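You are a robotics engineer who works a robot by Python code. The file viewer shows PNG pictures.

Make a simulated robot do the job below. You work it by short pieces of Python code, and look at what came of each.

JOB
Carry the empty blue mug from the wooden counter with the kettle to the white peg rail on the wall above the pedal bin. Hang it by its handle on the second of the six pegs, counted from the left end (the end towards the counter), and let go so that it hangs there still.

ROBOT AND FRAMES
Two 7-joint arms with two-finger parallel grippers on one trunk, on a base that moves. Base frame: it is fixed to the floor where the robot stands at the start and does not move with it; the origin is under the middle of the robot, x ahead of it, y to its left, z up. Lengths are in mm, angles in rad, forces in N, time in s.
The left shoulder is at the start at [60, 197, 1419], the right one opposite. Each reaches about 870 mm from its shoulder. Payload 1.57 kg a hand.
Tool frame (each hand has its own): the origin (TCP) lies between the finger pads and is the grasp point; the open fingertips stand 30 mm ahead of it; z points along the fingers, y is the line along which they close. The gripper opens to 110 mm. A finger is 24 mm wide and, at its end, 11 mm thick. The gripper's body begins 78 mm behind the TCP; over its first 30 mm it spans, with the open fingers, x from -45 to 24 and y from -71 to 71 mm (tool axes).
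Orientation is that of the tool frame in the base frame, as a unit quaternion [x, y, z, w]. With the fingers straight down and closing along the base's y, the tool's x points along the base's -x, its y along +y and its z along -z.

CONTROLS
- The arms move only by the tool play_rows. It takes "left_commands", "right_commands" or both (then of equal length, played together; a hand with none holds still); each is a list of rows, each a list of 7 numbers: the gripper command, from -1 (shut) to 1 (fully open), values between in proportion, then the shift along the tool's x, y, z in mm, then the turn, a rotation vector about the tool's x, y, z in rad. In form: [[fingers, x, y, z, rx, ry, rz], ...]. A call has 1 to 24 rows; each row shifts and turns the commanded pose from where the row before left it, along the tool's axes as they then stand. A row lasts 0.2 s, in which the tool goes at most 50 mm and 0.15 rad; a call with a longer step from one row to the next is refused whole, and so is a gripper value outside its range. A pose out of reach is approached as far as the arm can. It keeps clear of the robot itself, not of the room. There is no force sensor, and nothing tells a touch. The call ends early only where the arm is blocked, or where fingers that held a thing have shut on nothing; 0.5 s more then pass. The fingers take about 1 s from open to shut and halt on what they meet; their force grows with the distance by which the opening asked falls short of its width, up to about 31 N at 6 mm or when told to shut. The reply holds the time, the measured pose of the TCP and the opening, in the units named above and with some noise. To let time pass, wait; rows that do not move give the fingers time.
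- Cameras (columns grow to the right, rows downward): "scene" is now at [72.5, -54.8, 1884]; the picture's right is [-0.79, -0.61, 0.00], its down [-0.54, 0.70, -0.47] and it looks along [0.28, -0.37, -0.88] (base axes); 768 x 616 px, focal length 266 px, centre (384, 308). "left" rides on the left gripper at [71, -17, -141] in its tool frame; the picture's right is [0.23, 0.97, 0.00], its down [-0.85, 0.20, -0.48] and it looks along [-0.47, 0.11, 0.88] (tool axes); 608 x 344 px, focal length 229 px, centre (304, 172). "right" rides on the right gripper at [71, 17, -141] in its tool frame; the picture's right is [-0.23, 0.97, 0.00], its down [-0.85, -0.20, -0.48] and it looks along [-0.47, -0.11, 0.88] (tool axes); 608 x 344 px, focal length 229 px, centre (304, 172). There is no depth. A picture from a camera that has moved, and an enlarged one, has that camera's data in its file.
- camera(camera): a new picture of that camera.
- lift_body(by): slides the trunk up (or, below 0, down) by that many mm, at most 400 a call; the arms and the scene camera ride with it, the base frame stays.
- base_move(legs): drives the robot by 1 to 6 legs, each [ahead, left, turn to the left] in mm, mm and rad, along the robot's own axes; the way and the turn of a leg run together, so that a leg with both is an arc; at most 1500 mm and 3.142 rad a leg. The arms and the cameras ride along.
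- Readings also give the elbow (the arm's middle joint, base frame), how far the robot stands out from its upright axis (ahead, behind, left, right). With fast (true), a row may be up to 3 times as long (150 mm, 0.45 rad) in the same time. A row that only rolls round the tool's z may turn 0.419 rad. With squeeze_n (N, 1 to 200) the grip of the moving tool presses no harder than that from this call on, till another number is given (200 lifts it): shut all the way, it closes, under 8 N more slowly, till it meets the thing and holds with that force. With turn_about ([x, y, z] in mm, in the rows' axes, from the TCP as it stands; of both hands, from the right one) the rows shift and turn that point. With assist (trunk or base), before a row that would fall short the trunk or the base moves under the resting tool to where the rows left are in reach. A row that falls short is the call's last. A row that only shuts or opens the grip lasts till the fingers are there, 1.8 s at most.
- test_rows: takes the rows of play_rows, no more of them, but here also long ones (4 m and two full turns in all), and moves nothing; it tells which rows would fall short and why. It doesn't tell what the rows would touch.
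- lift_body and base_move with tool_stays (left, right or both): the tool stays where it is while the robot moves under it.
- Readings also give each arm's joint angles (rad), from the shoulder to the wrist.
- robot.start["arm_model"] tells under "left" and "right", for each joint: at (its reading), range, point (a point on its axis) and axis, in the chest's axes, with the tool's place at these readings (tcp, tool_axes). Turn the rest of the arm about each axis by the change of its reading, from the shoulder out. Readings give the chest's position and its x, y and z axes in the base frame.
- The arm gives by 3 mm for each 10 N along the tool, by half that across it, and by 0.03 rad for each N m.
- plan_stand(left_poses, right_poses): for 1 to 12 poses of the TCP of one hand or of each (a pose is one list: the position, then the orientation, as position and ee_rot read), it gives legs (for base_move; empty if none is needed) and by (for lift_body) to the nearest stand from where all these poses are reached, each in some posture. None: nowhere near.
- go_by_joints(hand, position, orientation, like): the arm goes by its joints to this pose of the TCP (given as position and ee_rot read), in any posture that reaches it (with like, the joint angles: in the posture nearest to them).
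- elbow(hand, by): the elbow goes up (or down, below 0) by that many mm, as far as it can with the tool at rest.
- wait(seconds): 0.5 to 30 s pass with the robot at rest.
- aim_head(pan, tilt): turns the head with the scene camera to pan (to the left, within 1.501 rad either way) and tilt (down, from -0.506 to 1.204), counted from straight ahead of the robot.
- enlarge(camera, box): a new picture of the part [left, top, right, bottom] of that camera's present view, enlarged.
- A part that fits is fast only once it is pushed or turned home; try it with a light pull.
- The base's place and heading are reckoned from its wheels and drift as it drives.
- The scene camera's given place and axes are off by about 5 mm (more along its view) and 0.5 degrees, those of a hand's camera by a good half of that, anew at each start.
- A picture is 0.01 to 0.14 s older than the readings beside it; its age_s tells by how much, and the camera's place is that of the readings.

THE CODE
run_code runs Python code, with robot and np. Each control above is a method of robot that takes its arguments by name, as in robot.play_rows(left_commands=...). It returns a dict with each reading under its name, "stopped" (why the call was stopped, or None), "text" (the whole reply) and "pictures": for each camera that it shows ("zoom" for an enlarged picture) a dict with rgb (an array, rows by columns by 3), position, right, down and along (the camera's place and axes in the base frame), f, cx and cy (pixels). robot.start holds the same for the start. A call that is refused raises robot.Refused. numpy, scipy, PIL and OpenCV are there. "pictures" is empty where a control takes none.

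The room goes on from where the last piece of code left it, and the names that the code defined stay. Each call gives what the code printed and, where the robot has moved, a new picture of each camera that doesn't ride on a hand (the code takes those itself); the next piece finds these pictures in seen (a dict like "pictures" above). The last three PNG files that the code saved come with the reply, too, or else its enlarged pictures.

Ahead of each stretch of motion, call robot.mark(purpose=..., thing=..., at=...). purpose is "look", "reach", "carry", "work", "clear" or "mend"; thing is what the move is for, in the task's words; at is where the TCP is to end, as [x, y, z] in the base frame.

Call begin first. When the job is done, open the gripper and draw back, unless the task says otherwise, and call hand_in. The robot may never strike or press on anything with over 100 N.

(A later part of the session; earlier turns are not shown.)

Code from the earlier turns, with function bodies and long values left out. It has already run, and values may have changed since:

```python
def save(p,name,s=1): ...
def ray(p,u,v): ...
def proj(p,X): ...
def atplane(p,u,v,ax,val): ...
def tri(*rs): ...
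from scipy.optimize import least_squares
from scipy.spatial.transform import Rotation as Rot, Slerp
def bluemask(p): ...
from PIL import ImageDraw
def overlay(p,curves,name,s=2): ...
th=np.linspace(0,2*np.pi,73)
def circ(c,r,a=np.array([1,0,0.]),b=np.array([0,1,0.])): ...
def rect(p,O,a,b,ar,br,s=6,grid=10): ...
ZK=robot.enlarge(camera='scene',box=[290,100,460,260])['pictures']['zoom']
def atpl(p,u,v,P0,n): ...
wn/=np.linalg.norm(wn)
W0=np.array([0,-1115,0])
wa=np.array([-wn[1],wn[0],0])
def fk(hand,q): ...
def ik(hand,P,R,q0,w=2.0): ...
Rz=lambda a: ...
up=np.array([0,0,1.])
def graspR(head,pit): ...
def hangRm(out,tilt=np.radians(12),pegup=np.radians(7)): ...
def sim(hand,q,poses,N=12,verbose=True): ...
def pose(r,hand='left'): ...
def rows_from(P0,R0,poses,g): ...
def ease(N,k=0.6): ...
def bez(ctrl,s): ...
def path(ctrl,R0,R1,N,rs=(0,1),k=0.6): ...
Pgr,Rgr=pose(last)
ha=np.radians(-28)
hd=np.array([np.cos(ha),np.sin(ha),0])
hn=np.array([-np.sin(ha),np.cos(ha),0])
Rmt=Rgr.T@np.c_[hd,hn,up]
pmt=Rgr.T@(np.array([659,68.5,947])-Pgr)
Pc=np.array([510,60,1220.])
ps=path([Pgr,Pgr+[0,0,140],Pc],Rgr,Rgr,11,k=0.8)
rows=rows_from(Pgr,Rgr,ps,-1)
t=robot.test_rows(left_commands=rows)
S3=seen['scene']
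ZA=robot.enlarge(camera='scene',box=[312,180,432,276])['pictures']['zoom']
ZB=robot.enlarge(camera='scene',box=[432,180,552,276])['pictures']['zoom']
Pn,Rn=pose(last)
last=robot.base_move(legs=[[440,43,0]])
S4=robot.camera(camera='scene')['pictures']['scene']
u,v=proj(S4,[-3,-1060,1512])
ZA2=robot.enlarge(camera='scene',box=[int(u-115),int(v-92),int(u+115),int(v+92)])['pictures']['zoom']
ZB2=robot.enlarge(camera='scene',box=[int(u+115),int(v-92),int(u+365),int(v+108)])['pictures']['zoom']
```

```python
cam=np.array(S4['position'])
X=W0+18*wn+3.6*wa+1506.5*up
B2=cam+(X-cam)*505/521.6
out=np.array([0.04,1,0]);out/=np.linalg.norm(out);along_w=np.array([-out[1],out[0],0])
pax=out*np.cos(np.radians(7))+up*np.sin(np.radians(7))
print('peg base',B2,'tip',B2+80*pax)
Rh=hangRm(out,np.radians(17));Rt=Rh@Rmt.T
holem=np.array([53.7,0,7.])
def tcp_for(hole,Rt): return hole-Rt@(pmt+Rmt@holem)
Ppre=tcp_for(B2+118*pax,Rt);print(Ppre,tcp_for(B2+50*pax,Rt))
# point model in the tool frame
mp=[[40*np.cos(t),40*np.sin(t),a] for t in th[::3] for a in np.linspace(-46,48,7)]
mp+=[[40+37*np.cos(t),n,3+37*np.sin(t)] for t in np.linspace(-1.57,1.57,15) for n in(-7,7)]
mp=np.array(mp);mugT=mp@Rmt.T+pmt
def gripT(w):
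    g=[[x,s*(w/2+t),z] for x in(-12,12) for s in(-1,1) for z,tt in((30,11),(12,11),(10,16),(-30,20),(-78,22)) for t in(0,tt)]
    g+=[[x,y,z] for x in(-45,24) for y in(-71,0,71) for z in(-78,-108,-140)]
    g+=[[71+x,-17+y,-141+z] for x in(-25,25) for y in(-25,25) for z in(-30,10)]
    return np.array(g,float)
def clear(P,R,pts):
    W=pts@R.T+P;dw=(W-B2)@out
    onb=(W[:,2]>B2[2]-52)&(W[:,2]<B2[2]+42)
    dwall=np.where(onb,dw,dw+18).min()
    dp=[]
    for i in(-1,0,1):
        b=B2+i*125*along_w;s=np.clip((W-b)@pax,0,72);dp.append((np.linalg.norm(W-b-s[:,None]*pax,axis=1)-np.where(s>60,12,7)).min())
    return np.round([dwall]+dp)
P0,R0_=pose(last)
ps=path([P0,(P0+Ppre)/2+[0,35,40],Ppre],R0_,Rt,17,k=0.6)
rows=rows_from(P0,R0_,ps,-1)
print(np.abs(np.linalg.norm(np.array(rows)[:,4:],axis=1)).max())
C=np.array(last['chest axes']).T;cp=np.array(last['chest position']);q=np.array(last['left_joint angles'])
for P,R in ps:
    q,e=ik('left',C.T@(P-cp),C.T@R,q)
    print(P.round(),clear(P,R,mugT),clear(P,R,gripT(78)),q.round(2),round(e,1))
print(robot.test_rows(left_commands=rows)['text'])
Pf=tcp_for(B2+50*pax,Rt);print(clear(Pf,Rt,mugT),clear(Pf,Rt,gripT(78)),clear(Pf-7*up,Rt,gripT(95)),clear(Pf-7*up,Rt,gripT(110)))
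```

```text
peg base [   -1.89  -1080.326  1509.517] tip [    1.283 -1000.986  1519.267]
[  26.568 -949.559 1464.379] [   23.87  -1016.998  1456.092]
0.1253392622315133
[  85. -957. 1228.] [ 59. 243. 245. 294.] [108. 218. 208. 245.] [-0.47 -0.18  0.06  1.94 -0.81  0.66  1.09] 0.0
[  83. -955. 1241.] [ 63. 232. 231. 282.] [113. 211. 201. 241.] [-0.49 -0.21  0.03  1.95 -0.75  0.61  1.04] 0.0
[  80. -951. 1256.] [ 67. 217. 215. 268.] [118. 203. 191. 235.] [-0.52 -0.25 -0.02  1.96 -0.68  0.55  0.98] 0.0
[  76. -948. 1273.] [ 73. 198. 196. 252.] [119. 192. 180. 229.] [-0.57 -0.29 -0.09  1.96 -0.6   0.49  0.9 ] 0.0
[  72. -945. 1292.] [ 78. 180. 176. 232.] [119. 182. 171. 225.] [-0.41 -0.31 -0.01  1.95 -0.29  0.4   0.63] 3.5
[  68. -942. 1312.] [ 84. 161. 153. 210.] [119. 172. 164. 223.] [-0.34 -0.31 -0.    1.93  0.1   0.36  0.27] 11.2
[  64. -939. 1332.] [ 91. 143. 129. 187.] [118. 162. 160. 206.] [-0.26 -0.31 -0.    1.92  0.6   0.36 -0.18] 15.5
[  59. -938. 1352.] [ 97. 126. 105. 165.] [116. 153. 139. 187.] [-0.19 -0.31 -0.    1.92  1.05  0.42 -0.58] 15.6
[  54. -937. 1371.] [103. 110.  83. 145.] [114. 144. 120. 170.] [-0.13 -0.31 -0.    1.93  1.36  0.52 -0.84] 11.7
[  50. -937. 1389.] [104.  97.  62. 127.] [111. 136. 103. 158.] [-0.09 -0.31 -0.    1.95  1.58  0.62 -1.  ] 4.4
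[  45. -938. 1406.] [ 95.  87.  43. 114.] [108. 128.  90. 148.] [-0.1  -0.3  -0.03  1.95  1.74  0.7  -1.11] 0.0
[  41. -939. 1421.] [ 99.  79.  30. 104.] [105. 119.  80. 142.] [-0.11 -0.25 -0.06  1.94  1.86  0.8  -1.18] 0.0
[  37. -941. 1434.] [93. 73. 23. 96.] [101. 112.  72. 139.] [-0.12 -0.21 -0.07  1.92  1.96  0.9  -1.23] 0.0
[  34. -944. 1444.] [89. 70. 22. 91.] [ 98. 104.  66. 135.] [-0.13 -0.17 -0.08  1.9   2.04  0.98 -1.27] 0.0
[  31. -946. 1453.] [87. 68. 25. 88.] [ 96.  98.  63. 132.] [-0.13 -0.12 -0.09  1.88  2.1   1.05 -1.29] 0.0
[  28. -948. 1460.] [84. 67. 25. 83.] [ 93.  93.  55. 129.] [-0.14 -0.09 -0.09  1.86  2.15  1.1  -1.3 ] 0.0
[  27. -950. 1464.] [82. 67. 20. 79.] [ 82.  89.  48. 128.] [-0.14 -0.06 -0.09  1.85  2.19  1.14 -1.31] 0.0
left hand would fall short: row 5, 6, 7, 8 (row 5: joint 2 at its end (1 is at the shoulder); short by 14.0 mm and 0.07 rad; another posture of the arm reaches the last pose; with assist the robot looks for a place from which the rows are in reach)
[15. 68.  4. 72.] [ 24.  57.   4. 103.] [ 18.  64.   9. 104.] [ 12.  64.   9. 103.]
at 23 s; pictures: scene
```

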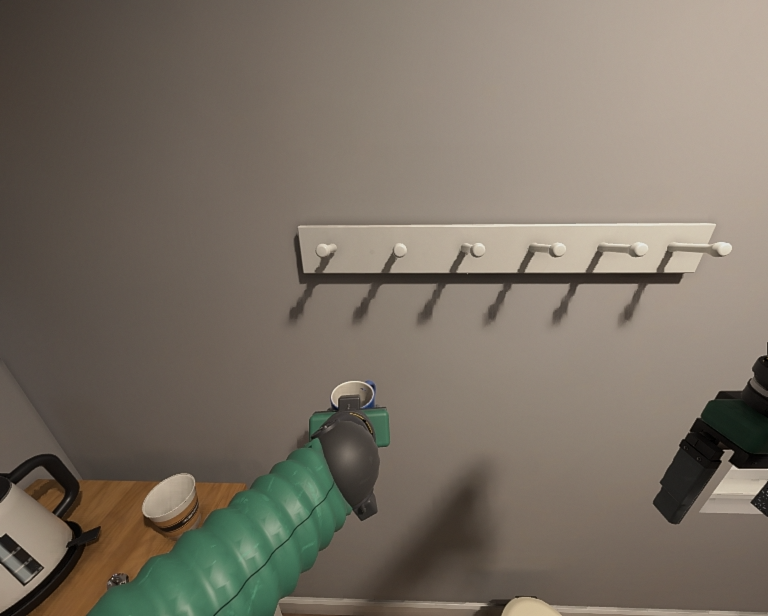

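```python
res=[]
Ppre=tcp_for(B2+116*pax,Rt)
for dx in (0,-30,-60):
  for dy1,dy2 in ((-30,0),(-50,10),(-20,10)):
    for rs in ((0,1),(0,0.85)):
        c=[P0,P0+(Ppre-P0)/3+[dx,dy1,0],P0+2*(Ppre-P0)/3+[dx,dy2,0],Ppre]
        ps=path(c,R0_,Rt,18,rs=rs,k=0.6)
        q=np.array(last['left_joint angles']);Q=[q];cl=[];E=0
        for P,R in ps:
            q,e=ik('left',C.T@(P-cp),C.T@R,q);Q.append(q);E=max(E,e);cl.append(clear(P,R,np.r_[mugT,gripT(78)]))
        Q=np.array(Q);cl=np.array(cl).min(0)
        print(dx,dy1,dy2,rs,'j2min',Q[:,1].min().round(2),'dq',np.abs(np.diff(Q,axis=0)).max().round(2),cl,round(E,1),Q[-1].round(2))
```

```text
0 -30 0 (0, 1) j2min -0.31 dq 0.72 [52. 67. 13. 78.] 0.2 [-0.89 -0.08 -0.79  1.84  2.16  1.1  -1.35]
0 -30 0 (0, 0.85) j2min -0.31 dq 0.94 [53. 67. 18. 78.] 0.4 [-0.87 -0.08 -0.78  1.84  2.16  1.1  -1.35]
0 -50 10 (0, 1) j2min -0.31 dq 0.67 [46. 67. 15. 78.] 0.2 [-0.94 -0.09 -0.84  1.84  2.16  1.09 -1.35]
0 -50 10 (0, 0.85) j2min -0.31 dq 0.83 [47. 67. 18. 78.] 0.3 [-1.   -0.09 -0.9   1.84  2.15  1.08 -1.36]
0 -20 10 (0, 1) j2min -0.31 dq 0.73 [55. 67. 16. 78.] 0.3 [-0.68 -0.07 -0.6   1.84  2.17  1.11 -1.33]
0 -20 10 (0, 0.85) j2min -0.31 dq 0.96 [55. 67. 18. 78.] 0.4 [-0.67 -0.07 -0.59  1.84  2.17  1.11 -1.33]
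-30 -30 0 (0, 1) j2min -0.31 dq 0.93 [51. 67. 14. 78.] 0.3 [-1.01 -0.09 -0.9   1.84  2.15  1.08 -1.36]
-30 -30 0 (0, 0.85) j2min -0.31 dq 1.25 [52. 67. 18. 78.] 0.4 [-0.95 -0.09 -0.85  1.84  2.16  1.09 -1.35]
-30 -50 10 (0, 1) j2min -0.31 dq 0.99 [45. 67. 16. 78.] 0.4 [-1.06 -0.1  -0.95  1.84  2.15  1.08 -1.36]
-30 -50 10 (0, 0.85) j2min -0.31 dq 1.37 [46. 67. 18. 78.] 0.5 [-1.06 -0.1  -0.94  1.84  2.15  1.08 -1.36]
-30 -20 10 (0, 1) j2min -0.31 dq 0.84 [55. 67. 16. 78.] 0.3 [-0.83 -0.08 -0.74  1.84  2.16  1.1  -1.34]
-30 -20 10 (0, 0.85) j2min -0.31 dq 1.07 [55. 67. 18. 78.] 0.4 [-0.79 -0.08 -0.71  1.84  2.16  1.1  -1.34]
-60 -30 0 (0, 1) j2min -0.31 dq 1.16 [51. 67. 15. 74.] 0.4 [-1.13 -0.11 -1.01  1.84  2.14  1.06 -1.37]
-60 -30 0 (0, 0.85) j2min -0.31 dq 1.31 [52. 67. 18. 78.] 1.1 [-0.91 -0.08 -0.82  1.84  2.16  1.09 -1.35]
-60 -50 10 (0, 1) j2min -0.31 dq 1.24 [44. 67. 17. 74.] 0.4 [-1.17 -0.12 -1.04  1.84  2.14  1.06 -1.38]
-60 -50 10 (0, 0.85) j2min -0.31 dq 1.14 [46. 67. 18. 78.] 1.2 [-0.97 -0.09 -0.87  1.84  2.15  1.09 -1.35]
-60 -20 10 (0, 1) j2min -0.31 dq 0.97 [54. 67. 17. 75.] 0.5 [-0.98 -0.09 -0.88  1.84  2.15  1.09 -1.35]
-60 -20 10 (0, 0.85) j2min -0.31 dq 1.51 [55. 67. 18. 78.] 1.0 [-0.82 -0.08 -0.73  1.84  2.16  1.1  -1.34]
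at 23 s; pictures: none, as the robot has not moved
```

```python
qs=np.array(last['left_joint angles'])
Ppre=tcp_for(B2+120*pax,Rt)
qe,e=ik('left',C.T@(Ppre-cp),C.T@Rt,np.array([-0.05,-0.06,0.03,1.85,-0.95,-1.14,1.83]));print(qe,e)
def fkw(q):
    p,r,_=fk('left',q);return C@p+cp,C@r
print(fkw(qs)[0]-P0,Rot.from_matrix(fkw(qs)[1]@R0_.T).as_rotvec())
for b in (0,0.1):
  prev=fkw(qs)
  for s in ease(18):
    q=qs+(qe-qs)*s; q[1]-=b*np.sin(np.pi*s)
    P,R=fkw(q);print(P.round(),clear(P,R,mugT),clear(P,R,gripT(78)),q.round(2),round(np.linalg.norm(P-prev[0])),round(Rot.from_matrix(R@prev[1].T).magnitude(),3));prev=(P,R)
  print()
```

```text
[-0.033 -0.069  0.011  1.851 -0.953 -1.147  1.835] 0.00044239058080250686
[3.328 2.019 0.718] [-0.002 -0.    -0.001]
[  85. -964. 1225.] [ 52. 247. 248. 296.] [101. 219. 208. 245.] [-0.46 -0.16  0.07  1.94 -0.84  0.64  1.13] 9 0.047
[  79. -972. 1232.] [ 44. 240. 239. 286.] [ 93. 213. 200. 239.] [-0.44 -0.16  0.07  1.94 -0.85  0.58  1.16] 12 0.063
[  72. -982. 1241.] [ 35. 230. 226. 273.] [ 85. 205. 189. 230.] [-0.42 -0.15  0.07  1.94 -0.85  0.49  1.19] 15 0.077
[  64. -991. 1253.] [ 26. 217. 212. 261.] [ 77. 196. 177. 220.] [-0.4  -0.15  0.06  1.93 -0.86  0.4   1.23] 17 0.09
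[   56. -1001.  1267.] [ 18. 202. 193. 243.] [ 66. 186. 162. 208.] [-0.37 -0.14  0.06  1.93 -0.86  0.29  1.27] 19 0.102
[   47. -1009.  1284.] [ 12. 186. 172. 220.] [ 54. 174. 146. 197.] [-0.34 -0.14  0.06  1.92 -0.87  0.17  1.32] 20 0.111
[   39. -1015.  1302.] [  9. 170. 148. 195.] [ 45. 162. 131. 188.] [-0.31 -0.13  0.05  1.91 -0.88  0.04  1.37] 21 0.117
[   32. -1019.  1323.] [  9. 153. 122. 171.] [ 38. 148. 117. 181.] [-0.28 -0.12  0.05  1.91 -0.89 -0.09  1.42] 22 0.121
[   26. -1019.  1344.] [ 13. 137.  97. 147.] [ 33. 136. 107. 164.] [-0.25 -0.12  0.04  1.9  -0.9  -0.23  1.47] 22 0.122
[   22. -1017.  1364.] [ 17. 122.  73. 126.] [ 33. 123. 100. 143.] [-0.22 -0.11  0.04  1.89 -0.9  -0.36  1.53] 21 0.12
[   19. -1012.  1384.] [ 23. 109.  51. 108.] [ 35. 112.  79. 129.] [-0.19 -0.1   0.03  1.88 -0.91 -0.5   1.58] 21 0.116
[   17. -1004.  1403.] [28. 99. 32. 95.] [ 41. 103.  60. 113.] [-0.16 -0.1   0.03  1.88 -0.92 -0.63  1.63] 20 0.11
[  17. -994. 1419.] [43. 90. 10. 86.] [ 49.  96.  46. 105.] [-0.13 -0.09  0.02  1.87 -0.93 -0.75  1.68] 19 0.102
[  19. -984. 1433.] [52. 80. -3. 76.] [ 58.  92.  40. 105.] [-0.1  -0.08  0.02  1.87 -0.93 -0.85  1.72] 17 0.092
[  20. -973. 1444.] [59. 75. -5. 75.] [ 68.  90.  40. 109.] [-0.08 -0.08  0.02  1.86 -0.94 -0.95  1.76] 16 0.08
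[  23. -963. 1453.] [69. 71. 11. 76.] [ 78.  89.  46. 116.] [-0.06 -0.08  0.02  1.86 -0.95 -1.03  1.79] 14 0.068
[  25. -954. 1460.] [78. 69. 19. 77.] [ 87.  90.  52. 123.] [-0.04 -0.07  0.01  1.85 -0.95 -1.1   1.82] 11 0.055
[  27. -948. 1465.] [84. 67. 21. 79.] [ 84.  90.  48. 129.] [-0.03 -0.07  0.01  1.85 -0.95 -1.15  1.84] 8 0.041

[  86. -963. 1229.] [ 53. 243. 244. 293.] [102. 217. 206. 244.] [-0.46 -0.17  0.07  1.94 -0.84  0.64  1.13] 11 0.054
[  81. -970. 1241.] [ 47. 230. 228. 279.] [ 96. 208. 195. 235.] [-0.44 -0.18  0.07  1.94 -0.85  0.58  1.16] 15 0.072
[  74. -977. 1257.] [ 41. 213. 208. 261.] [ 90. 196. 180. 224.] [-0.42 -0.19  0.07  1.94 -0.85  0.49  1.19] 19 0.088
[  68. -983. 1277.] [ 35. 192. 185. 241.] [ 85. 182. 162. 210.] [-0.4  -0.2   0.06  1.93 -0.86  0.4   1.23] 22 0.102
[  60. -989. 1300.] [ 31. 169. 159. 219.] [ 77. 166. 144. 198.] [-0.37 -0.21  0.06  1.93 -0.86  0.29  1.27] 24 0.113
[  53. -993. 1324.] [ 30. 146. 131. 191.] [ 70. 149. 128. 188.] [-0.34 -0.21  0.06  1.92 -0.87  0.17  1.32] 26 0.121
[  46. -994. 1350.] [ 32. 124. 100. 163.] [ 65. 134. 116. 171.] [-0.31 -0.22  0.05  1.91 -0.88  0.04  1.37] 26 0.124
[  40. -994. 1374.] [ 37. 105.  71. 139.] [ 61. 122.  96. 150.] [-0.28 -0.22  0.05  1.91 -0.89 -0.09  1.42] 25 0.124
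[  34. -991. 1397.] [ 38.  91.  45. 118.] [ 60. 111.  73. 128.] [-0.25 -0.22  0.04  1.9  -0.9  -0.23  1.47] 23 0.122
[  29. -987. 1416.] [ 36.  81.  21. 101.] [ 61. 104.  53. 115.] [-0.22 -0.21  0.04  1.89 -0.9  -0.36  1.53] 20 0.117
[  25. -983. 1431.] [47. 75.  1. 89.] [ 63.  98.  41. 105.] [-0.19 -0.19  0.03  1.88 -0.91 -0.5   1.58] 16 0.111
[  22. -977. 1442.] [52. 69. -9. 77.] [ 66.  94.  36. 101.] [-0.16 -0.17  0.03  1.88 -0.92 -0.63  1.63] 13 0.103
[  21. -972. 1451.] [56. 68. -2. 73.] [ 70.  92.  36. 102.] [-0.13 -0.15  0.02  1.87 -0.93 -0.75  1.68] 10 0.095
[  21. -966. 1456.] [62. 68.  8. 73.] [ 75.  91.  40. 106.] [-0.1  -0.13  0.02  1.87 -0.93 -0.85  1.72] 8 0.086
[  21. -961. 1460.] [68. 68. 14. 73.] [ 80.  90.  45. 113.] [-0.08 -0.11  0.02  1.86 -0.94 -0.95  1.76] 7 0.075
[  23. -956. 1462.] [75. 68. 16. 75.] [ 75.  90.  50. 118.] [-0.06 -0.09  0.02  1.86 -0.95 -1.03  1.79] 6 0.064
[  25. -951. 1464.] [82. 67. 19. 77.] [ 80.  90.  49. 124.] [-0.04 -0.08  0.01  1.85 -0.95 -1.1   1.82] 5 0.052
[  27. -948. 1465.] [84. 67. 21. 79.] [ 84.  90.  48. 129.] [-0.03 -0.07  0.01  1.85 -0.95 -1.15  1.84] 4 0.039
at 23 s; pictures: none, as the robot has not moved
```

```python
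ss=np.linspace(0,1,21)[1:-1]
Pa=fkw(qs)[0]
def qpath(b,s): return qs+(qe-qs)*s+b[:7]*np.sin(np.pi*s)+b[7:]*np.sin(2*np.pi*s)
def cost(b):
    r=[]
    for s in ss:
        q=qpath(b,s);P,R=fkw(q)
        D=bez([Pa,(Pa+Ppre)/2+[0,5,0],Ppre],s)
        r+=list((P-D)*[0.3,1,0.2])+[500*max(0,-0.22-q[1])]
    return np.r_[r,b[:7]*np.array([40,10,60,10,40,15,30]),b[7:]*np.array([80,20,120,20,80,40,60])]
b=least_squares(cost,np.zeros(14)).x
ps=[];prev=(P0,R0_)
for s in ease(19):
    q=qpath(b,s);P,R=fkw(q);P=P+(P0-Pa)*(1-s);ps.append((P,R))
    print(P.round(),clear(P,R,mugT),clear(P,R,gripT(78)),q.round(2),round(np.linalg.norm(P-prev[0])),round(Rot.from_matrix(R@prev[1].T).magnitude(),3));prev=(P,R)
rows=rows_from(P0,R0_,ps,-1)
extra=rows_from(*ps[-1],[(tcp_for(B2+85*pax,Rt),Rt),(Pf,Rt),(Pf-45*Rt[:,2],Rt),(Pf-90*Rt[:,2],Rt)],-1)
print(robot.test_rows(left_commands=rows+extra)['text'])
```

```text
[  79. -963. 1210.] [ 54. 264. 260. 305.] [104. 230. 218. 254.] [-0.45 -0.18  0.06  2.   -0.81  0.57  1.13] 12 0.092
[  70. -965. 1202.] [ 54. 273. 264. 305.] [104. 239. 224. 262.] [-0.42 -0.19  0.05  2.06 -0.78  0.4   1.16] 13 0.123
[  60. -965. 1197.] [ 55. 277. 263. 303.] [102. 248. 229. 269.] [-0.38 -0.21  0.03  2.14 -0.74  0.2   1.19] 10 0.153
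[  53. -964. 1200.] [ 58. 269. 256. 297.] [ 99. 246. 230. 273.] [-0.34 -0.23  0.01  2.21 -0.69 -0.03  1.22] 8 0.178
[  49. -962. 1214.] [ 63. 251. 241. 279.] [ 97. 237. 227. 277.] [-0.3  -0.23 -0.01  2.29 -0.65 -0.27  1.26] 14 0.196
[  49. -960. 1237.] [ 71. 225. 212. 253.] [ 95. 224. 224. 264.] [-0.25 -0.23 -0.03  2.34 -0.63 -0.52  1.3 ] 24 0.202
[  53. -957. 1268.] [ 81. 189. 173. 224.] [ 94. 211. 196. 239.] [-0.21 -0.21 -0.04  2.36 -0.62 -0.77  1.35] 31 0.196
[  57. -953. 1301.] [ 86. 152. 134. 192.] [ 94. 189. 164. 218.] [-0.16 -0.17 -0.05  2.35 -0.63 -0.98  1.4 ] 34 0.18
[  59. -950. 1332.] [ 92. 122. 103. 170.] [ 94. 163. 139. 202.] [-0.13 -0.12 -0.06  2.3  -0.66 -1.16  1.45] 31 0.157
[  57. -948. 1358.] [ 98. 102.  79. 154.] [ 94. 147. 122. 190.] [-0.1  -0.07 -0.06  2.23 -0.7  -1.29  1.5 ] 26 0.13
[  53. -948. 1378.] [102.  91.  61. 139.] [ 94. 138. 110. 181.] [-0.07 -0.02 -0.05  2.15 -0.75 -1.38  1.55] 20 0.102
[  47. -949. 1393.] [103.  86.  49. 127.] [ 93. 134. 100. 172.] [-0.06  0.02 -0.04  2.07 -0.8  -1.41  1.6 ] 16 0.074
[  41. -950. 1406.] [100.  81.  40. 116.] [ 92. 132.  89. 162.] [-0.05  0.03 -0.03  2.   -0.84 -1.41  1.65] 14 0.047
[  36. -951. 1418.] [ 91.  77.  33. 106.] [ 91. 121.  80. 152.] [-0.04  0.03 -0.02  1.95 -0.88 -1.38  1.69] 13 0.028
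[  32. -951. 1430.] [84. 76. 28. 97.] [ 90. 110.  73. 144.] [-0.04  0.01 -0.02  1.91 -0.9  -1.33  1.73] 12 0.021
[  29. -951. 1441.] [81. 74. 27. 90.] [ 90. 102.  67. 138.] [-0.03 -0.01 -0.01  1.89 -0.92 -1.28  1.76] 11 0.023
[  28. -950. 1450.] [81. 72. 29. 85.] [ 91.  96.  60. 133.] [-0.03 -0.03  0.    1.87 -0.94 -1.22  1.79] 10 0.023
[  27. -949. 1458.] [83. 69. 25. 81.] [ 92.  93.  53. 130.] [-0.03 -0.05  0.01  1.86 -0.95 -1.18  1.82] 8 0.021
[  27. -948. 1465.] [84. 67. 21. 79.] [ 84.  90.  48. 129.] [-0.03 -0.07  0.01  1.85 -0.95 -1.15  1.84] 6 0.016
every row is in reach
at 23 s; pictures: scene
```

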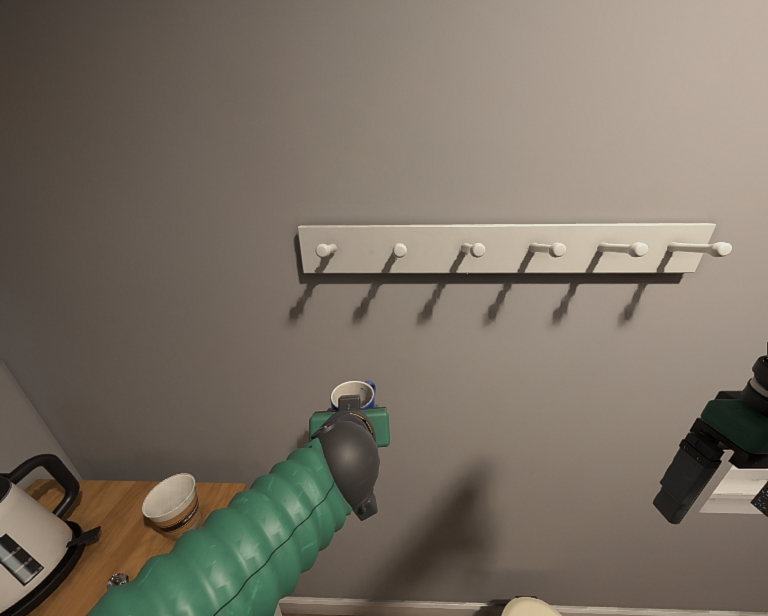

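```python
def cost(b):
    r=[]
    for s in ss:
        q=qpath(b,s);P,R=fkw(q)
        D=bez([Pa,(Pa+Ppre)/2+[0,0,-40],Ppre],s)
        r+=list((P-D)*[0.5,0.8,0.6])+[800*max(0,-0.23-q[1])]
    return np.r_[r,b[:7]*np.array([60,10,80,20,60,30,30]),b[7:]*np.array([100,20,140,40,100,110,60])]
b=least_squares(cost,np.zeros(14)).x
sd=np.linspace(0,1,201);dense=[fkw(qpath(b,s)) for s in sd]
dl=np.r_[0,np.cumsum([np.hypot(np.linalg.norm(y[0]-x[0])/40,Rot.from_matrix(y[1]@x[1].T).magnitude()/0.15) for x,y in zip(dense[:-1],dense[1:])])]
ps=[];prev=(P0,R0_)
for s in np.interp(ease(18,0.4)*dl[-1],dl,sd):
    q=qpath(b,s);P,R=fkw(q);P=P+(P0-Pa)*(1-s);ps.append((P,R))
    print(P.round(),clear(P,R,mugT),clear(P,R,gripT(78)),q.round(2),round(np.linalg.norm(P-prev[0])),round(Rot.from_matrix(R@prev[1].T).magnitude(),3));prev=(P,R)
rows=rows_from(P0,R0_,ps,-1)
print(robot.test_rows(left_commands=rows+extra)['text'])
```

```text
[  83. -966. 1219.] [ 51. 253. 253. 300.] [100. 224. 213. 249.] [-0.45 -0.17  0.06  1.98 -0.84  0.59  1.13] 7 0.071
[  79. -971. 1219.] [ 47. 253. 249. 295.] [ 96. 224. 212. 251.] [-0.42 -0.18  0.05  2.01 -0.84  0.48  1.15] 7 0.082
[  74. -976. 1221.] [ 44. 249. 245. 291.] [ 93. 224. 211. 253.] [-0.4  -0.2   0.04  2.05 -0.83  0.34  1.17] 7 0.095
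[  70. -979. 1225.] [ 42. 244. 236. 283.] [ 87. 225. 209. 253.] [-0.37 -0.21  0.02  2.09 -0.83  0.2   1.2 ] 7 0.106
[  65. -980. 1232.] [ 44. 236. 227. 275.] [ 83. 223. 205. 253.] [-0.34 -0.22  0.    2.13 -0.83  0.04  1.22] 8 0.114
[  62. -978. 1241.] [ 48. 226. 215. 261.] [ 81. 217. 203. 255.] [-0.3  -0.23 -0.01  2.17 -0.83 -0.12  1.25] 10 0.121
[  58. -975. 1252.] [ 55. 211. 202. 246.] [ 81. 210. 201. 258.] [-0.27 -0.24 -0.03  2.21 -0.82 -0.29  1.29] 12 0.124
[  56. -971. 1265.] [ 64. 196. 184. 230.] [ 82. 204. 201. 245.] [-0.23 -0.24 -0.04  2.24 -0.82 -0.45  1.32] 14 0.125
[  55. -965. 1281.] [ 72. 181. 163. 213.] [ 85. 199. 190. 230.] [-0.2  -0.23 -0.05  2.26 -0.83 -0.61  1.36] 16 0.125
[  54. -959. 1297.] [ 79. 165. 141. 192.] [ 89. 194. 172. 217.] [-0.17 -0.22 -0.06  2.27 -0.83 -0.76  1.4 ] 18 0.122
[  53. -954. 1315.] [ 86. 148. 122. 177.] [ 92. 189. 156. 205.] [-0.14 -0.19 -0.07  2.26 -0.84 -0.91  1.44] 18 0.118
[  52. -950. 1333.] [ 92. 131. 103. 162.] [ 94. 174. 140. 195.] [-0.11 -0.16 -0.07  2.24 -0.85 -1.04  1.5 ] 19 0.112
[  50. -950. 1353.] [ 95. 115.  82. 147.] [ 93. 160. 123. 184.] [-0.08 -0.12 -0.06  2.18 -0.87 -1.13  1.56] 20 0.1
[  45. -952. 1376.] [ 97. 100.  59. 130.] [ 90. 146. 105. 170.] [-0.06 -0.09 -0.05  2.11 -0.89 -1.19  1.63] 23 0.08
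[  40. -953. 1400.] [ 97.  86.  37. 113.] [ 89. 134.  86. 155.] [-0.05 -0.07 -0.03  2.03 -0.91 -1.2   1.69] 25 0.054
[  34. -953. 1424.] [82. 75. 22. 99.] [ 89. 114.  71. 143.] [-0.04 -0.06 -0.01  1.96 -0.93 -1.19  1.75] 25 0.033
[  30. -951. 1446.] [82. 70. 23. 89.] [ 91. 100.  62. 134.] [-0.04 -0.06  0.    1.9  -0.94 -1.17  1.8 ] 22 0.022
[  27. -948. 1465.] [84. 67. 21. 79.] [ 84.  90.  48. 129.] [-0.03 -0.07  0.01  1.85 -0.95 -1.15  1.84] 19 0.017
every row is in reach
at 23 s; pictures: scene
```

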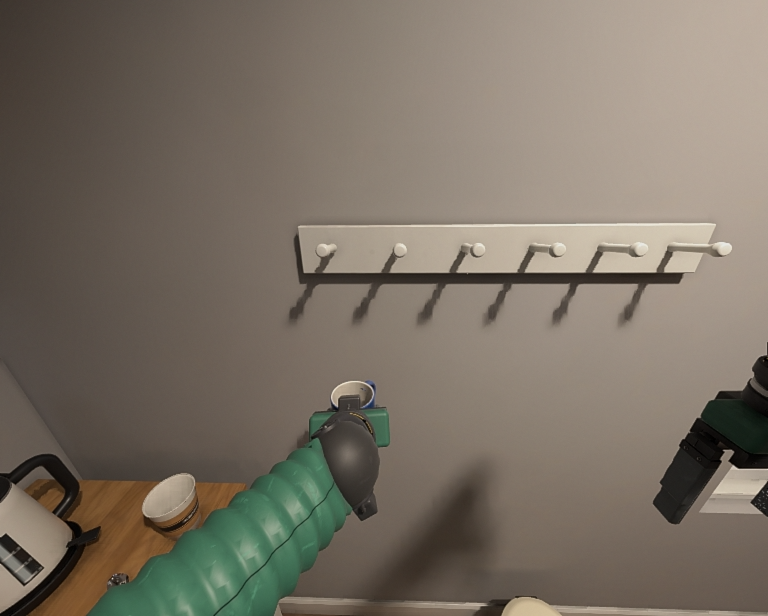

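```python
ZK0=robot.enlarge(camera='scene',box=[340,215,460,311])['pictures']['zoom']
robot.mark(purpose='carry',thing='blue mug to the second peg',at=[float(x) for x in Pf])
last=robot.play_rows(left_commands=rows);print(last['text'])
def pegcurves():
    e1=along_w;e2=np.cross(pax,e1)
    cs=[]
    for i in(-1,0,1):
        b_=B2+125*i*along_w
        cs+=[(circ(b_+71.5*pax,11.5,e1,e2),'red'),(circ(b_,8.7,e1,e2),'orange')]
    return cs
def mugcurves(P,R):
    M=R@Rmt;c=P+R@pmt
    return [(circ(c+M[:,2]*48,40,M[:,0],M[:,1]),'yellow'),(circ(c-M[:,2]*46,40,M[:,0],M[:,1]),'yellow'),(circ(c+M@holem,13.7,M[:,0],M[:,2]),'lime')]
P1,R1_=pose(last)
ZK1=robot.enlarge(camera='scene',box=[325,220,475,340])['pictures']['zoom']
L4=robot.camera(camera='left')['pictures']['left']
overlay(ZK1,pegcurves()+mugcurves(P1,R1_),'a.png',1.5);overlay(L4,pegcurves()+mugcurves(P1,R1_),'b.png',2)
```

```text
clock: 27.7
left_position: [29.5, -945.0, 1464.2]
left_ee_rot: [-0.426, -0.323, 0.841, 0.086]
left_width: 77.9
left_joint angles: [-0.283, -0.082, -0.234, 1.859, -0.969, -1.138, 1.827]
left_elbow: [237.7, -521.0, 1391.1]
right_position: [-364.9, -777.9, 1266.8]
right_ee_rot: [0.712, 0.702, 0.001, 0.0]
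right_width: 109.9
right_joint angles: [0.586, 0.058, -0.042, 1.216, 0.003, 1.869, -0.627]
right_elbow: [-194.4, -549.9, 1387.3]
left joints allow a turn about the tool's z of: [4.712, -1.047]
trunk travel left (down, up): [-574.0, 416.0]
robot x, y, heading: [37.0, -443.3, -1.579]
stands out: [557.0, 330.0, 298.0, 467.0]
chest position: [34.2, -448.5, 1077.5]
chest axes: [[-0.0125, -0.9999, -0.0017], [0.9999, -0.0125, 0.0007], [-0.0007, -0.0017, 1.0]]
head pan, tilt: [0.0, 0.4]
at 28 s; pictures: scene, a.png, b.png
```

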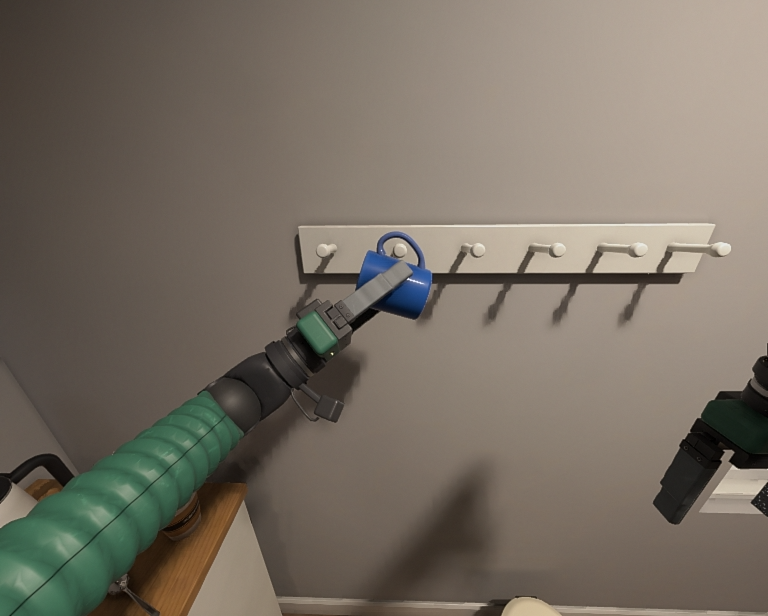

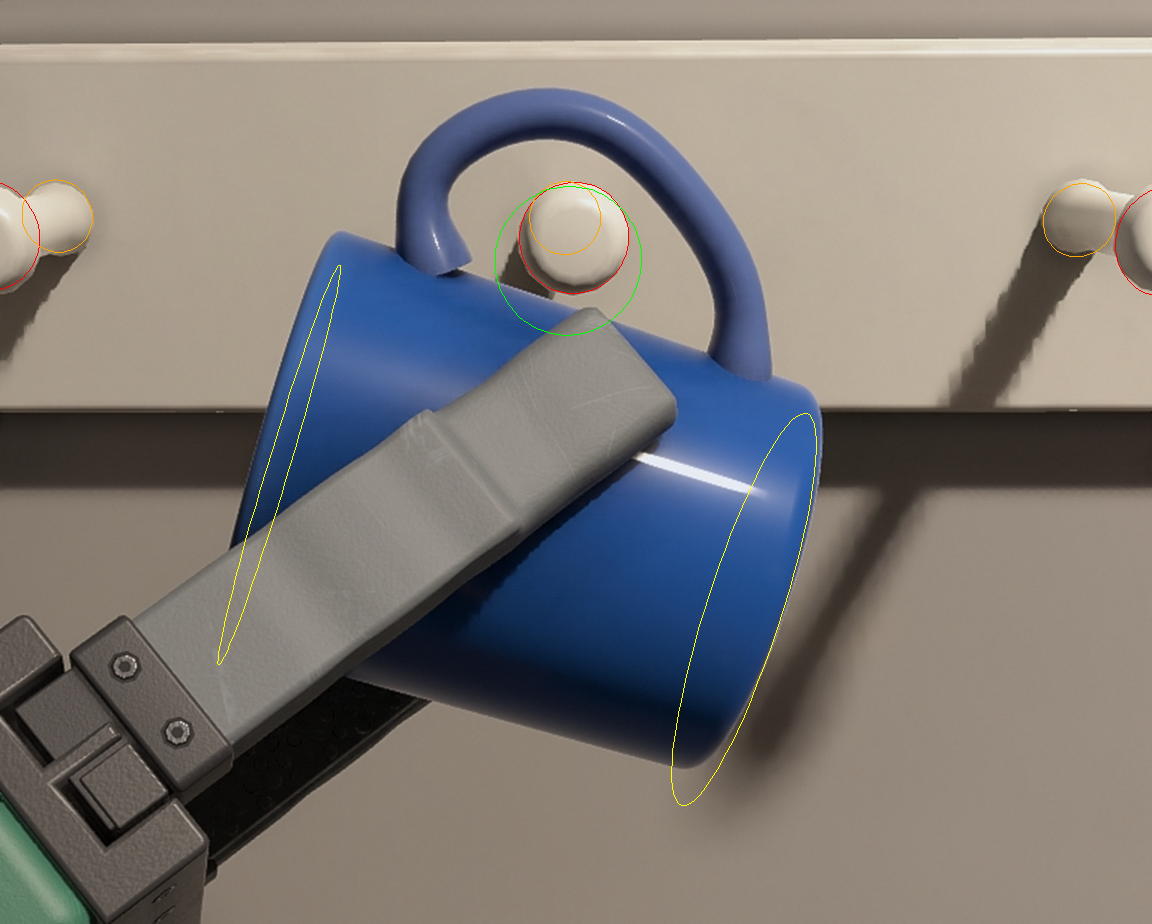

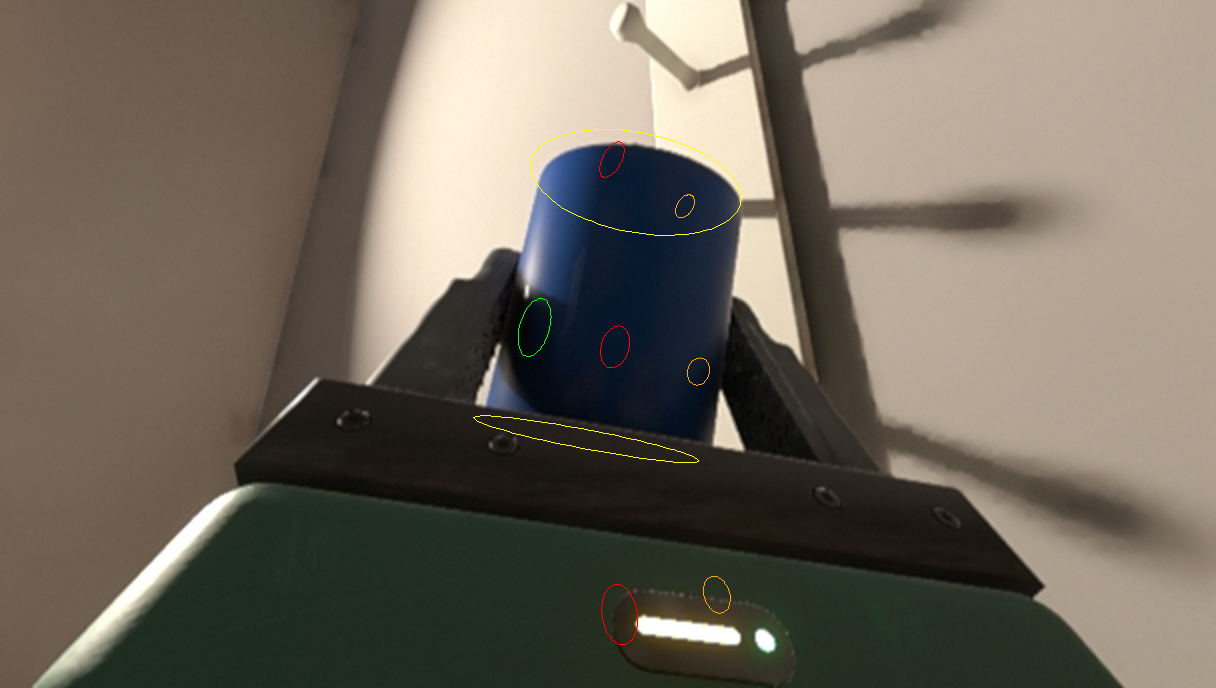

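```python
b4=B2+250*along_w
print('peg4 predicted',proj(L4,b4)*2,proj(L4,b4+71.5*pax)*2)
# scene rays to peg 4
def sray(a,z):
    X=W0+18*wn+a*wa+z*up;d=X-cam;return cam,d/np.linalg.norm(d)
for (a,z),uv in (((262,1508.3),(692,80)),((308.5,1503),(627,22))):
    X,e=tri(sray(a,z),ray(L4,uv[0]/2,uv[1]/2));print(X,e,'out of board',(X-B2)@out,(X-B2)@along_w)
for uv in ((748,30),(775,200),(805,365)):
    print('board edge',[(round((atplane(L4,uv[0]/2,uv[1]/2,2,z)-B2)@out,1)) for z in (1461,1454)])
M=R1_@Rmt;c=P1+R1_@pmt;hc=c+M@holem
print('hole model',hc,(hc-B2)@pax)
# mug diameter check
r1=ray(ZK1,500/1.5,283/1.5)[1];r2=ray(ZK1,400/1.5,692/1.5)[1]
pr=lambda d:(d-M[:,2]*(d@M[:,2]))/np.linalg.norm(d-M[:,2]*(d@M[:,2]))
ang=np.arccos(pr(r1)@pr(r2));v_=c-ZK1['position'];dist=np.linalg.norm(v_-M[:,2]*(v_@M[:,2]))
print('dist',dist,'radius',dist*np.sin(ang/2))
ZH=robot.enlarge(camera='scene',box=[365,225,435,281])['pictures']['zoom']
e2=np.cross(along_w,pax);e2*=np.sign(e2[2])
sh=(hc-B2)@pax
im=rect(ZH,B2+sh*pax,along_w,e2,(-45,45),(-35,40),s=11,grid=5);d=ImageDraw.Draw(im);d.ellipse([(45-11.5)*11,(40-11.5)*11,(45+11.5)*11,(40+11.5)*11],outline='red');im.save('a.png')
im=rect(ZH,B2+71.5*pax,along_w,e2,(-25,25),(-25,25),s=11,grid=5);im.save('b.png')
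```

```text
peg4 predicted [674.389  79.203] [609.355  21.471]
[ -265.045 -1091.736  1506.011] [2.207764030120247, 2.2077640301202766] out of board -21.918337107010753 262.4879847299018
[ -261.678 -1015.653  1515.49 ] [1.5441533769952174, 1.544153376994794] out of board 54.23887978352225 262.1650352486177
board edge [np.float64(-50.1), np.float64(-27.5)]
board edge [np.float64(-47.6), np.float64(-25.2)]
board edge [np.float64(-53.4), np.float64(-30.5)]
hole model [   5.58  -958.644 1523.683] 122.70195443285344
dist 398.5116328985126 radius 40.39180351413481
at 28 s; pictures: a.png, b.png
```

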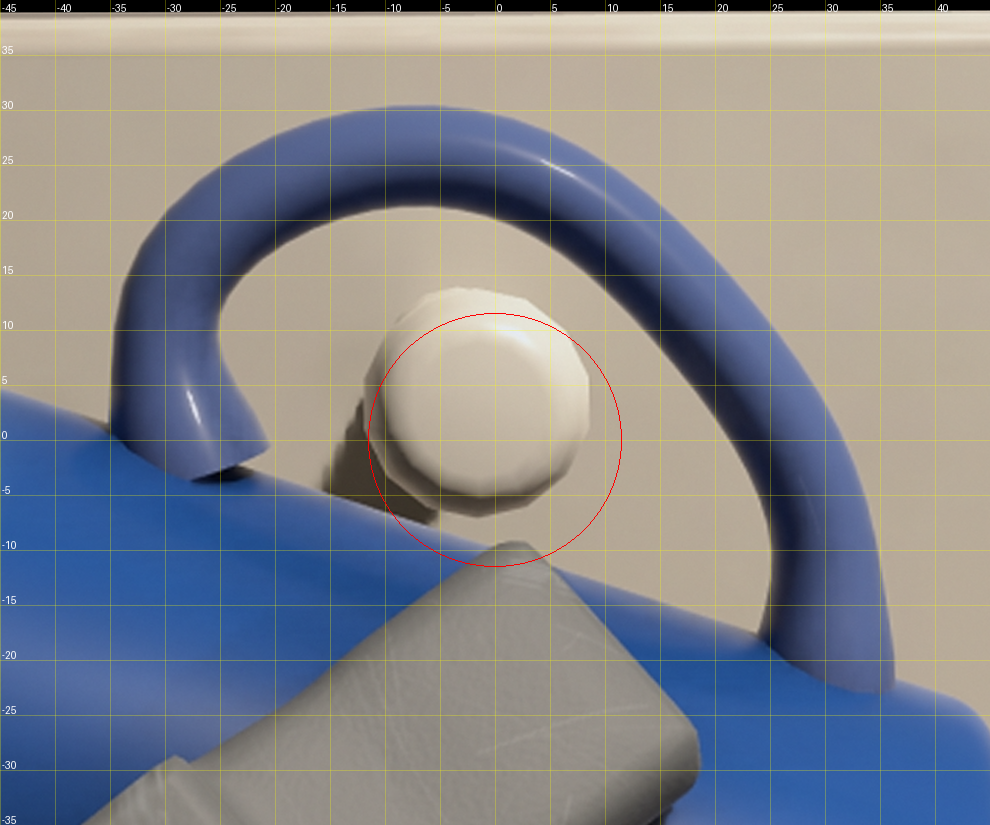

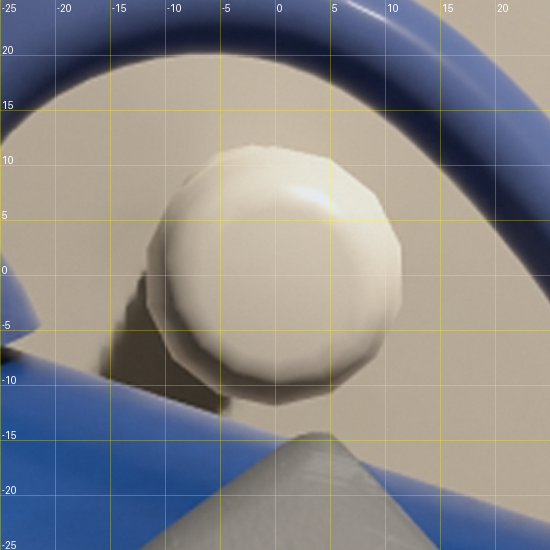

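```python
def relrows(R,ctrl,N,g=-1,k=0.6):
    return rows_from(np.zeros(3),R,path([np.zeros(3)]+ctrl,R,R,N,k=k),g)
off=4.5*along_w-6.6*e2
last=robot.play_rows(left_commands=relrows(R1_,[off-12*pax,off-30*pax],4));print(last['text'])
def look(depth_off=4):
    global ZH,ZK,LL
    P,R=pose(last);M=R@Rmt;hc=P+R@pmt+M@holem;sh=(hc-B2)@pax+depth_off
    print('hole model',((hc-B2)@along_w).round(1),((hc-B2)@e2).round(1),'depth',sh.round(1),'n vs peg',np.degrees(-M[:,1]@along_w).round(1),np.degrees(-M[:,1]@e2).round(1))
    ZH=robot.enlarge(camera='scene',box=[365,225,435,281])['pictures']['zoom']
    ZK=robot.enlarge(camera='scene',box=[280,210,490,378])['pictures']['zoom']
    LL=robot.camera(camera='left')['pictures']['left']
    im=rect(ZH,B2+sh*pax,along_w,e2,(-45,45),(-35,40),s=11,grid=5);d=ImageDraw.Draw(im);d.ellipse([(45-11.5)*11,(40-11.5)*11,(45+11.5)*11,(40+11.5)*11],outline='red');im.save('a.png')
    overlay(ZK,pegcurves(),'b.png',1.3);save(LL,'c.png',2)
look()
```

```text
clock: 29.0
left_position: [22.1, -975.6, 1454.3]
left_ee_rot: [-0.426, -0.322, 0.841, 0.086]
left_width: 77.9
left_joint angles: [-0.278, 0.016, -0.237, 1.789, -0.944, -1.164, 1.815]
left_elbow: [226.5, -550.3, 1387.6]
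right_position: [-364.9, -778.1, 1266.7]
right_ee_rot: [0.712, 0.702, 0.001, 0.0]
right_width: 109.9
right_joint angles: [0.586, 0.056, -0.042, 1.216, 0.003, 1.869, -0.627]
right_elbow: [-193.8, -544.4, 1387.1]
left joints allow a turn about the tool's z of: [4.712, -1.047]
trunk travel left (down, up): [-574.0, 416.0]
robot x, y, heading: [37.0, -443.2, -1.579]
stands out: [586.0, 330.0, 298.0, 467.0]
chest position: [34.2, -448.8, 1077.5]
chest axes: [[-0.0125, -0.9999, -0.002], [0.9999, -0.0125, 0.0008], [-0.0008, -0.002, 1.0]]
head pan, tilt: [0.0, 0.4]
hole model 3.6 -6.8 depth 95.0 n vs peg -0.0 -0.2
at 29 s; pictures: scene, a.png, b.png, c.png
```

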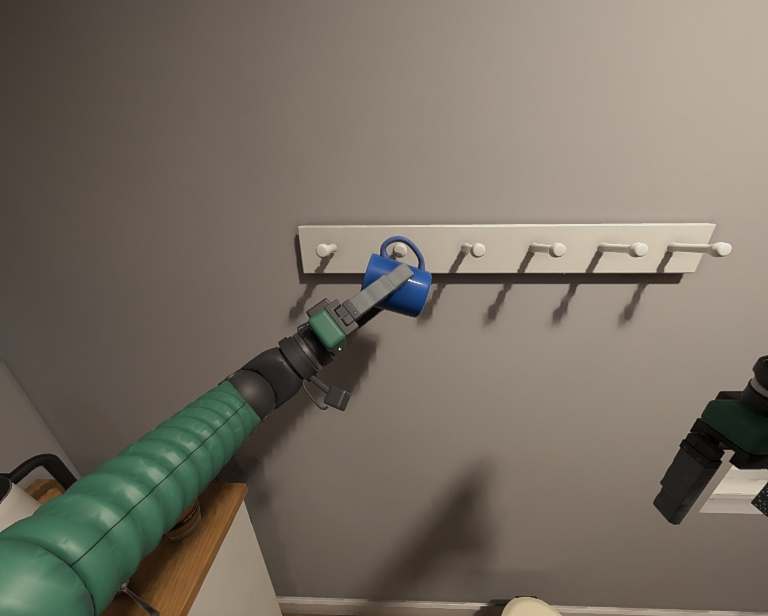

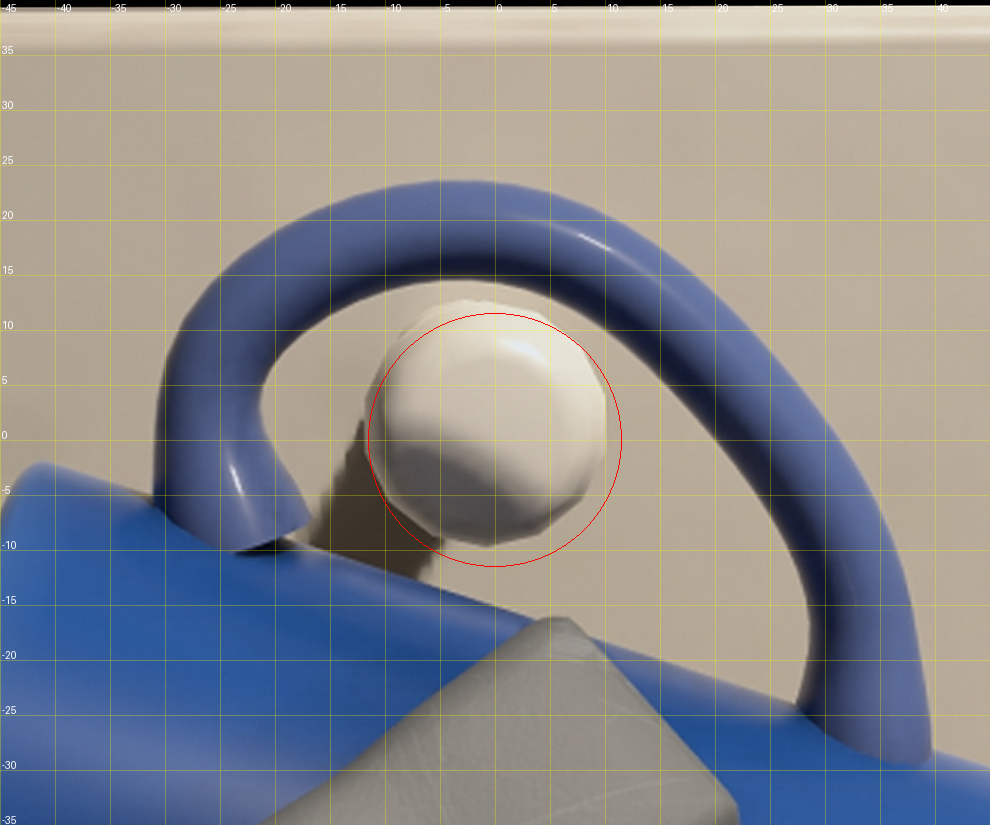

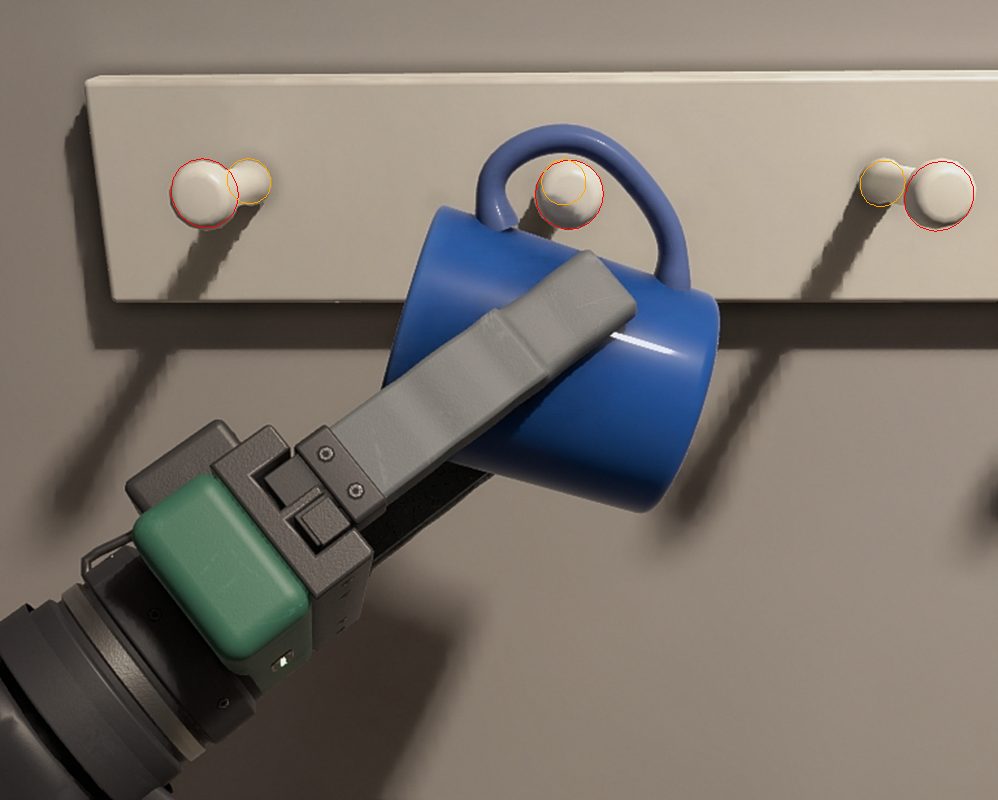

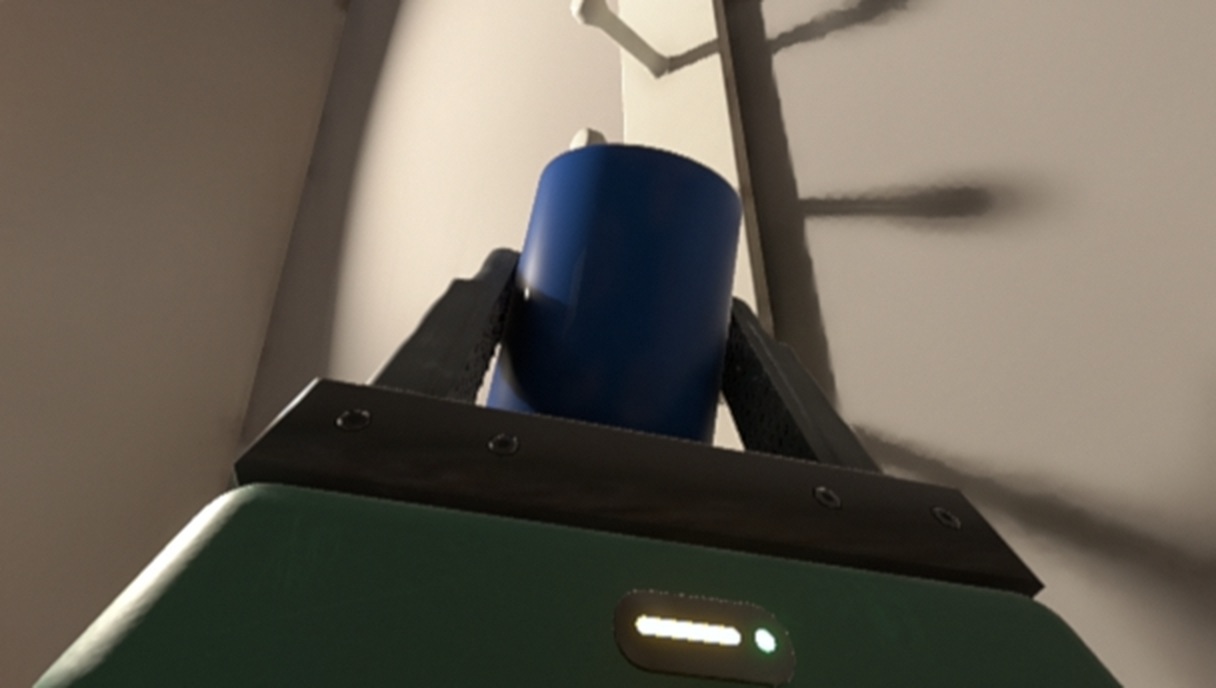

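```python
P2,R2=pose(last)
last=robot.play_rows(left_commands=relrows(R2,[-49*pax+0.3*along_w+0.2*e2],8));print(last['text'])
look(9)
```

```text
clock: 31.0
left_position: [19.5, -1023.4, 1448.9]
left_ee_rot: [-0.426, -0.322, 0.841, 0.086]
left_width: 77.9
left_joint angles: [-0.255, 0.176, -0.241, 1.618, -0.923, -1.182, 1.847]
left_elbow: [217.5, -596.8, 1381.5]
right_position: [-364.9, -778.0, 1266.8]
right_ee_rot: [0.712, 0.702, 0.001, 0.0]
right_width: 109.9
right_joint angles: [0.586, 0.056, -0.042, 1.218, 0.003, 1.869, -0.627]
right_elbow: [-193.8, -544.4, 1387.1]
left joints allow a turn about the tool's z of: [4.887, -1.047]
trunk travel left (down, up): [-574.0, 416.0]
robot x, y, heading: [37.0, -443.3, -1.579]
stands out: [635.0, 330.0, 298.0, 467.0]
chest position: [34.2, -448.9, 1077.5]
chest axes: [[-0.0125, -0.9999, -0.0021], [0.9999, -0.0125, 0.0008], [-0.0008, -0.0021, 1.0]]
head pan, tilt: [0.0, 0.4]
hole model 4.3 -6.4 depth 51.8 n vs peg -0.0 -0.2
at 31 s; pictures: scene, a.png, b.png, c.png
```

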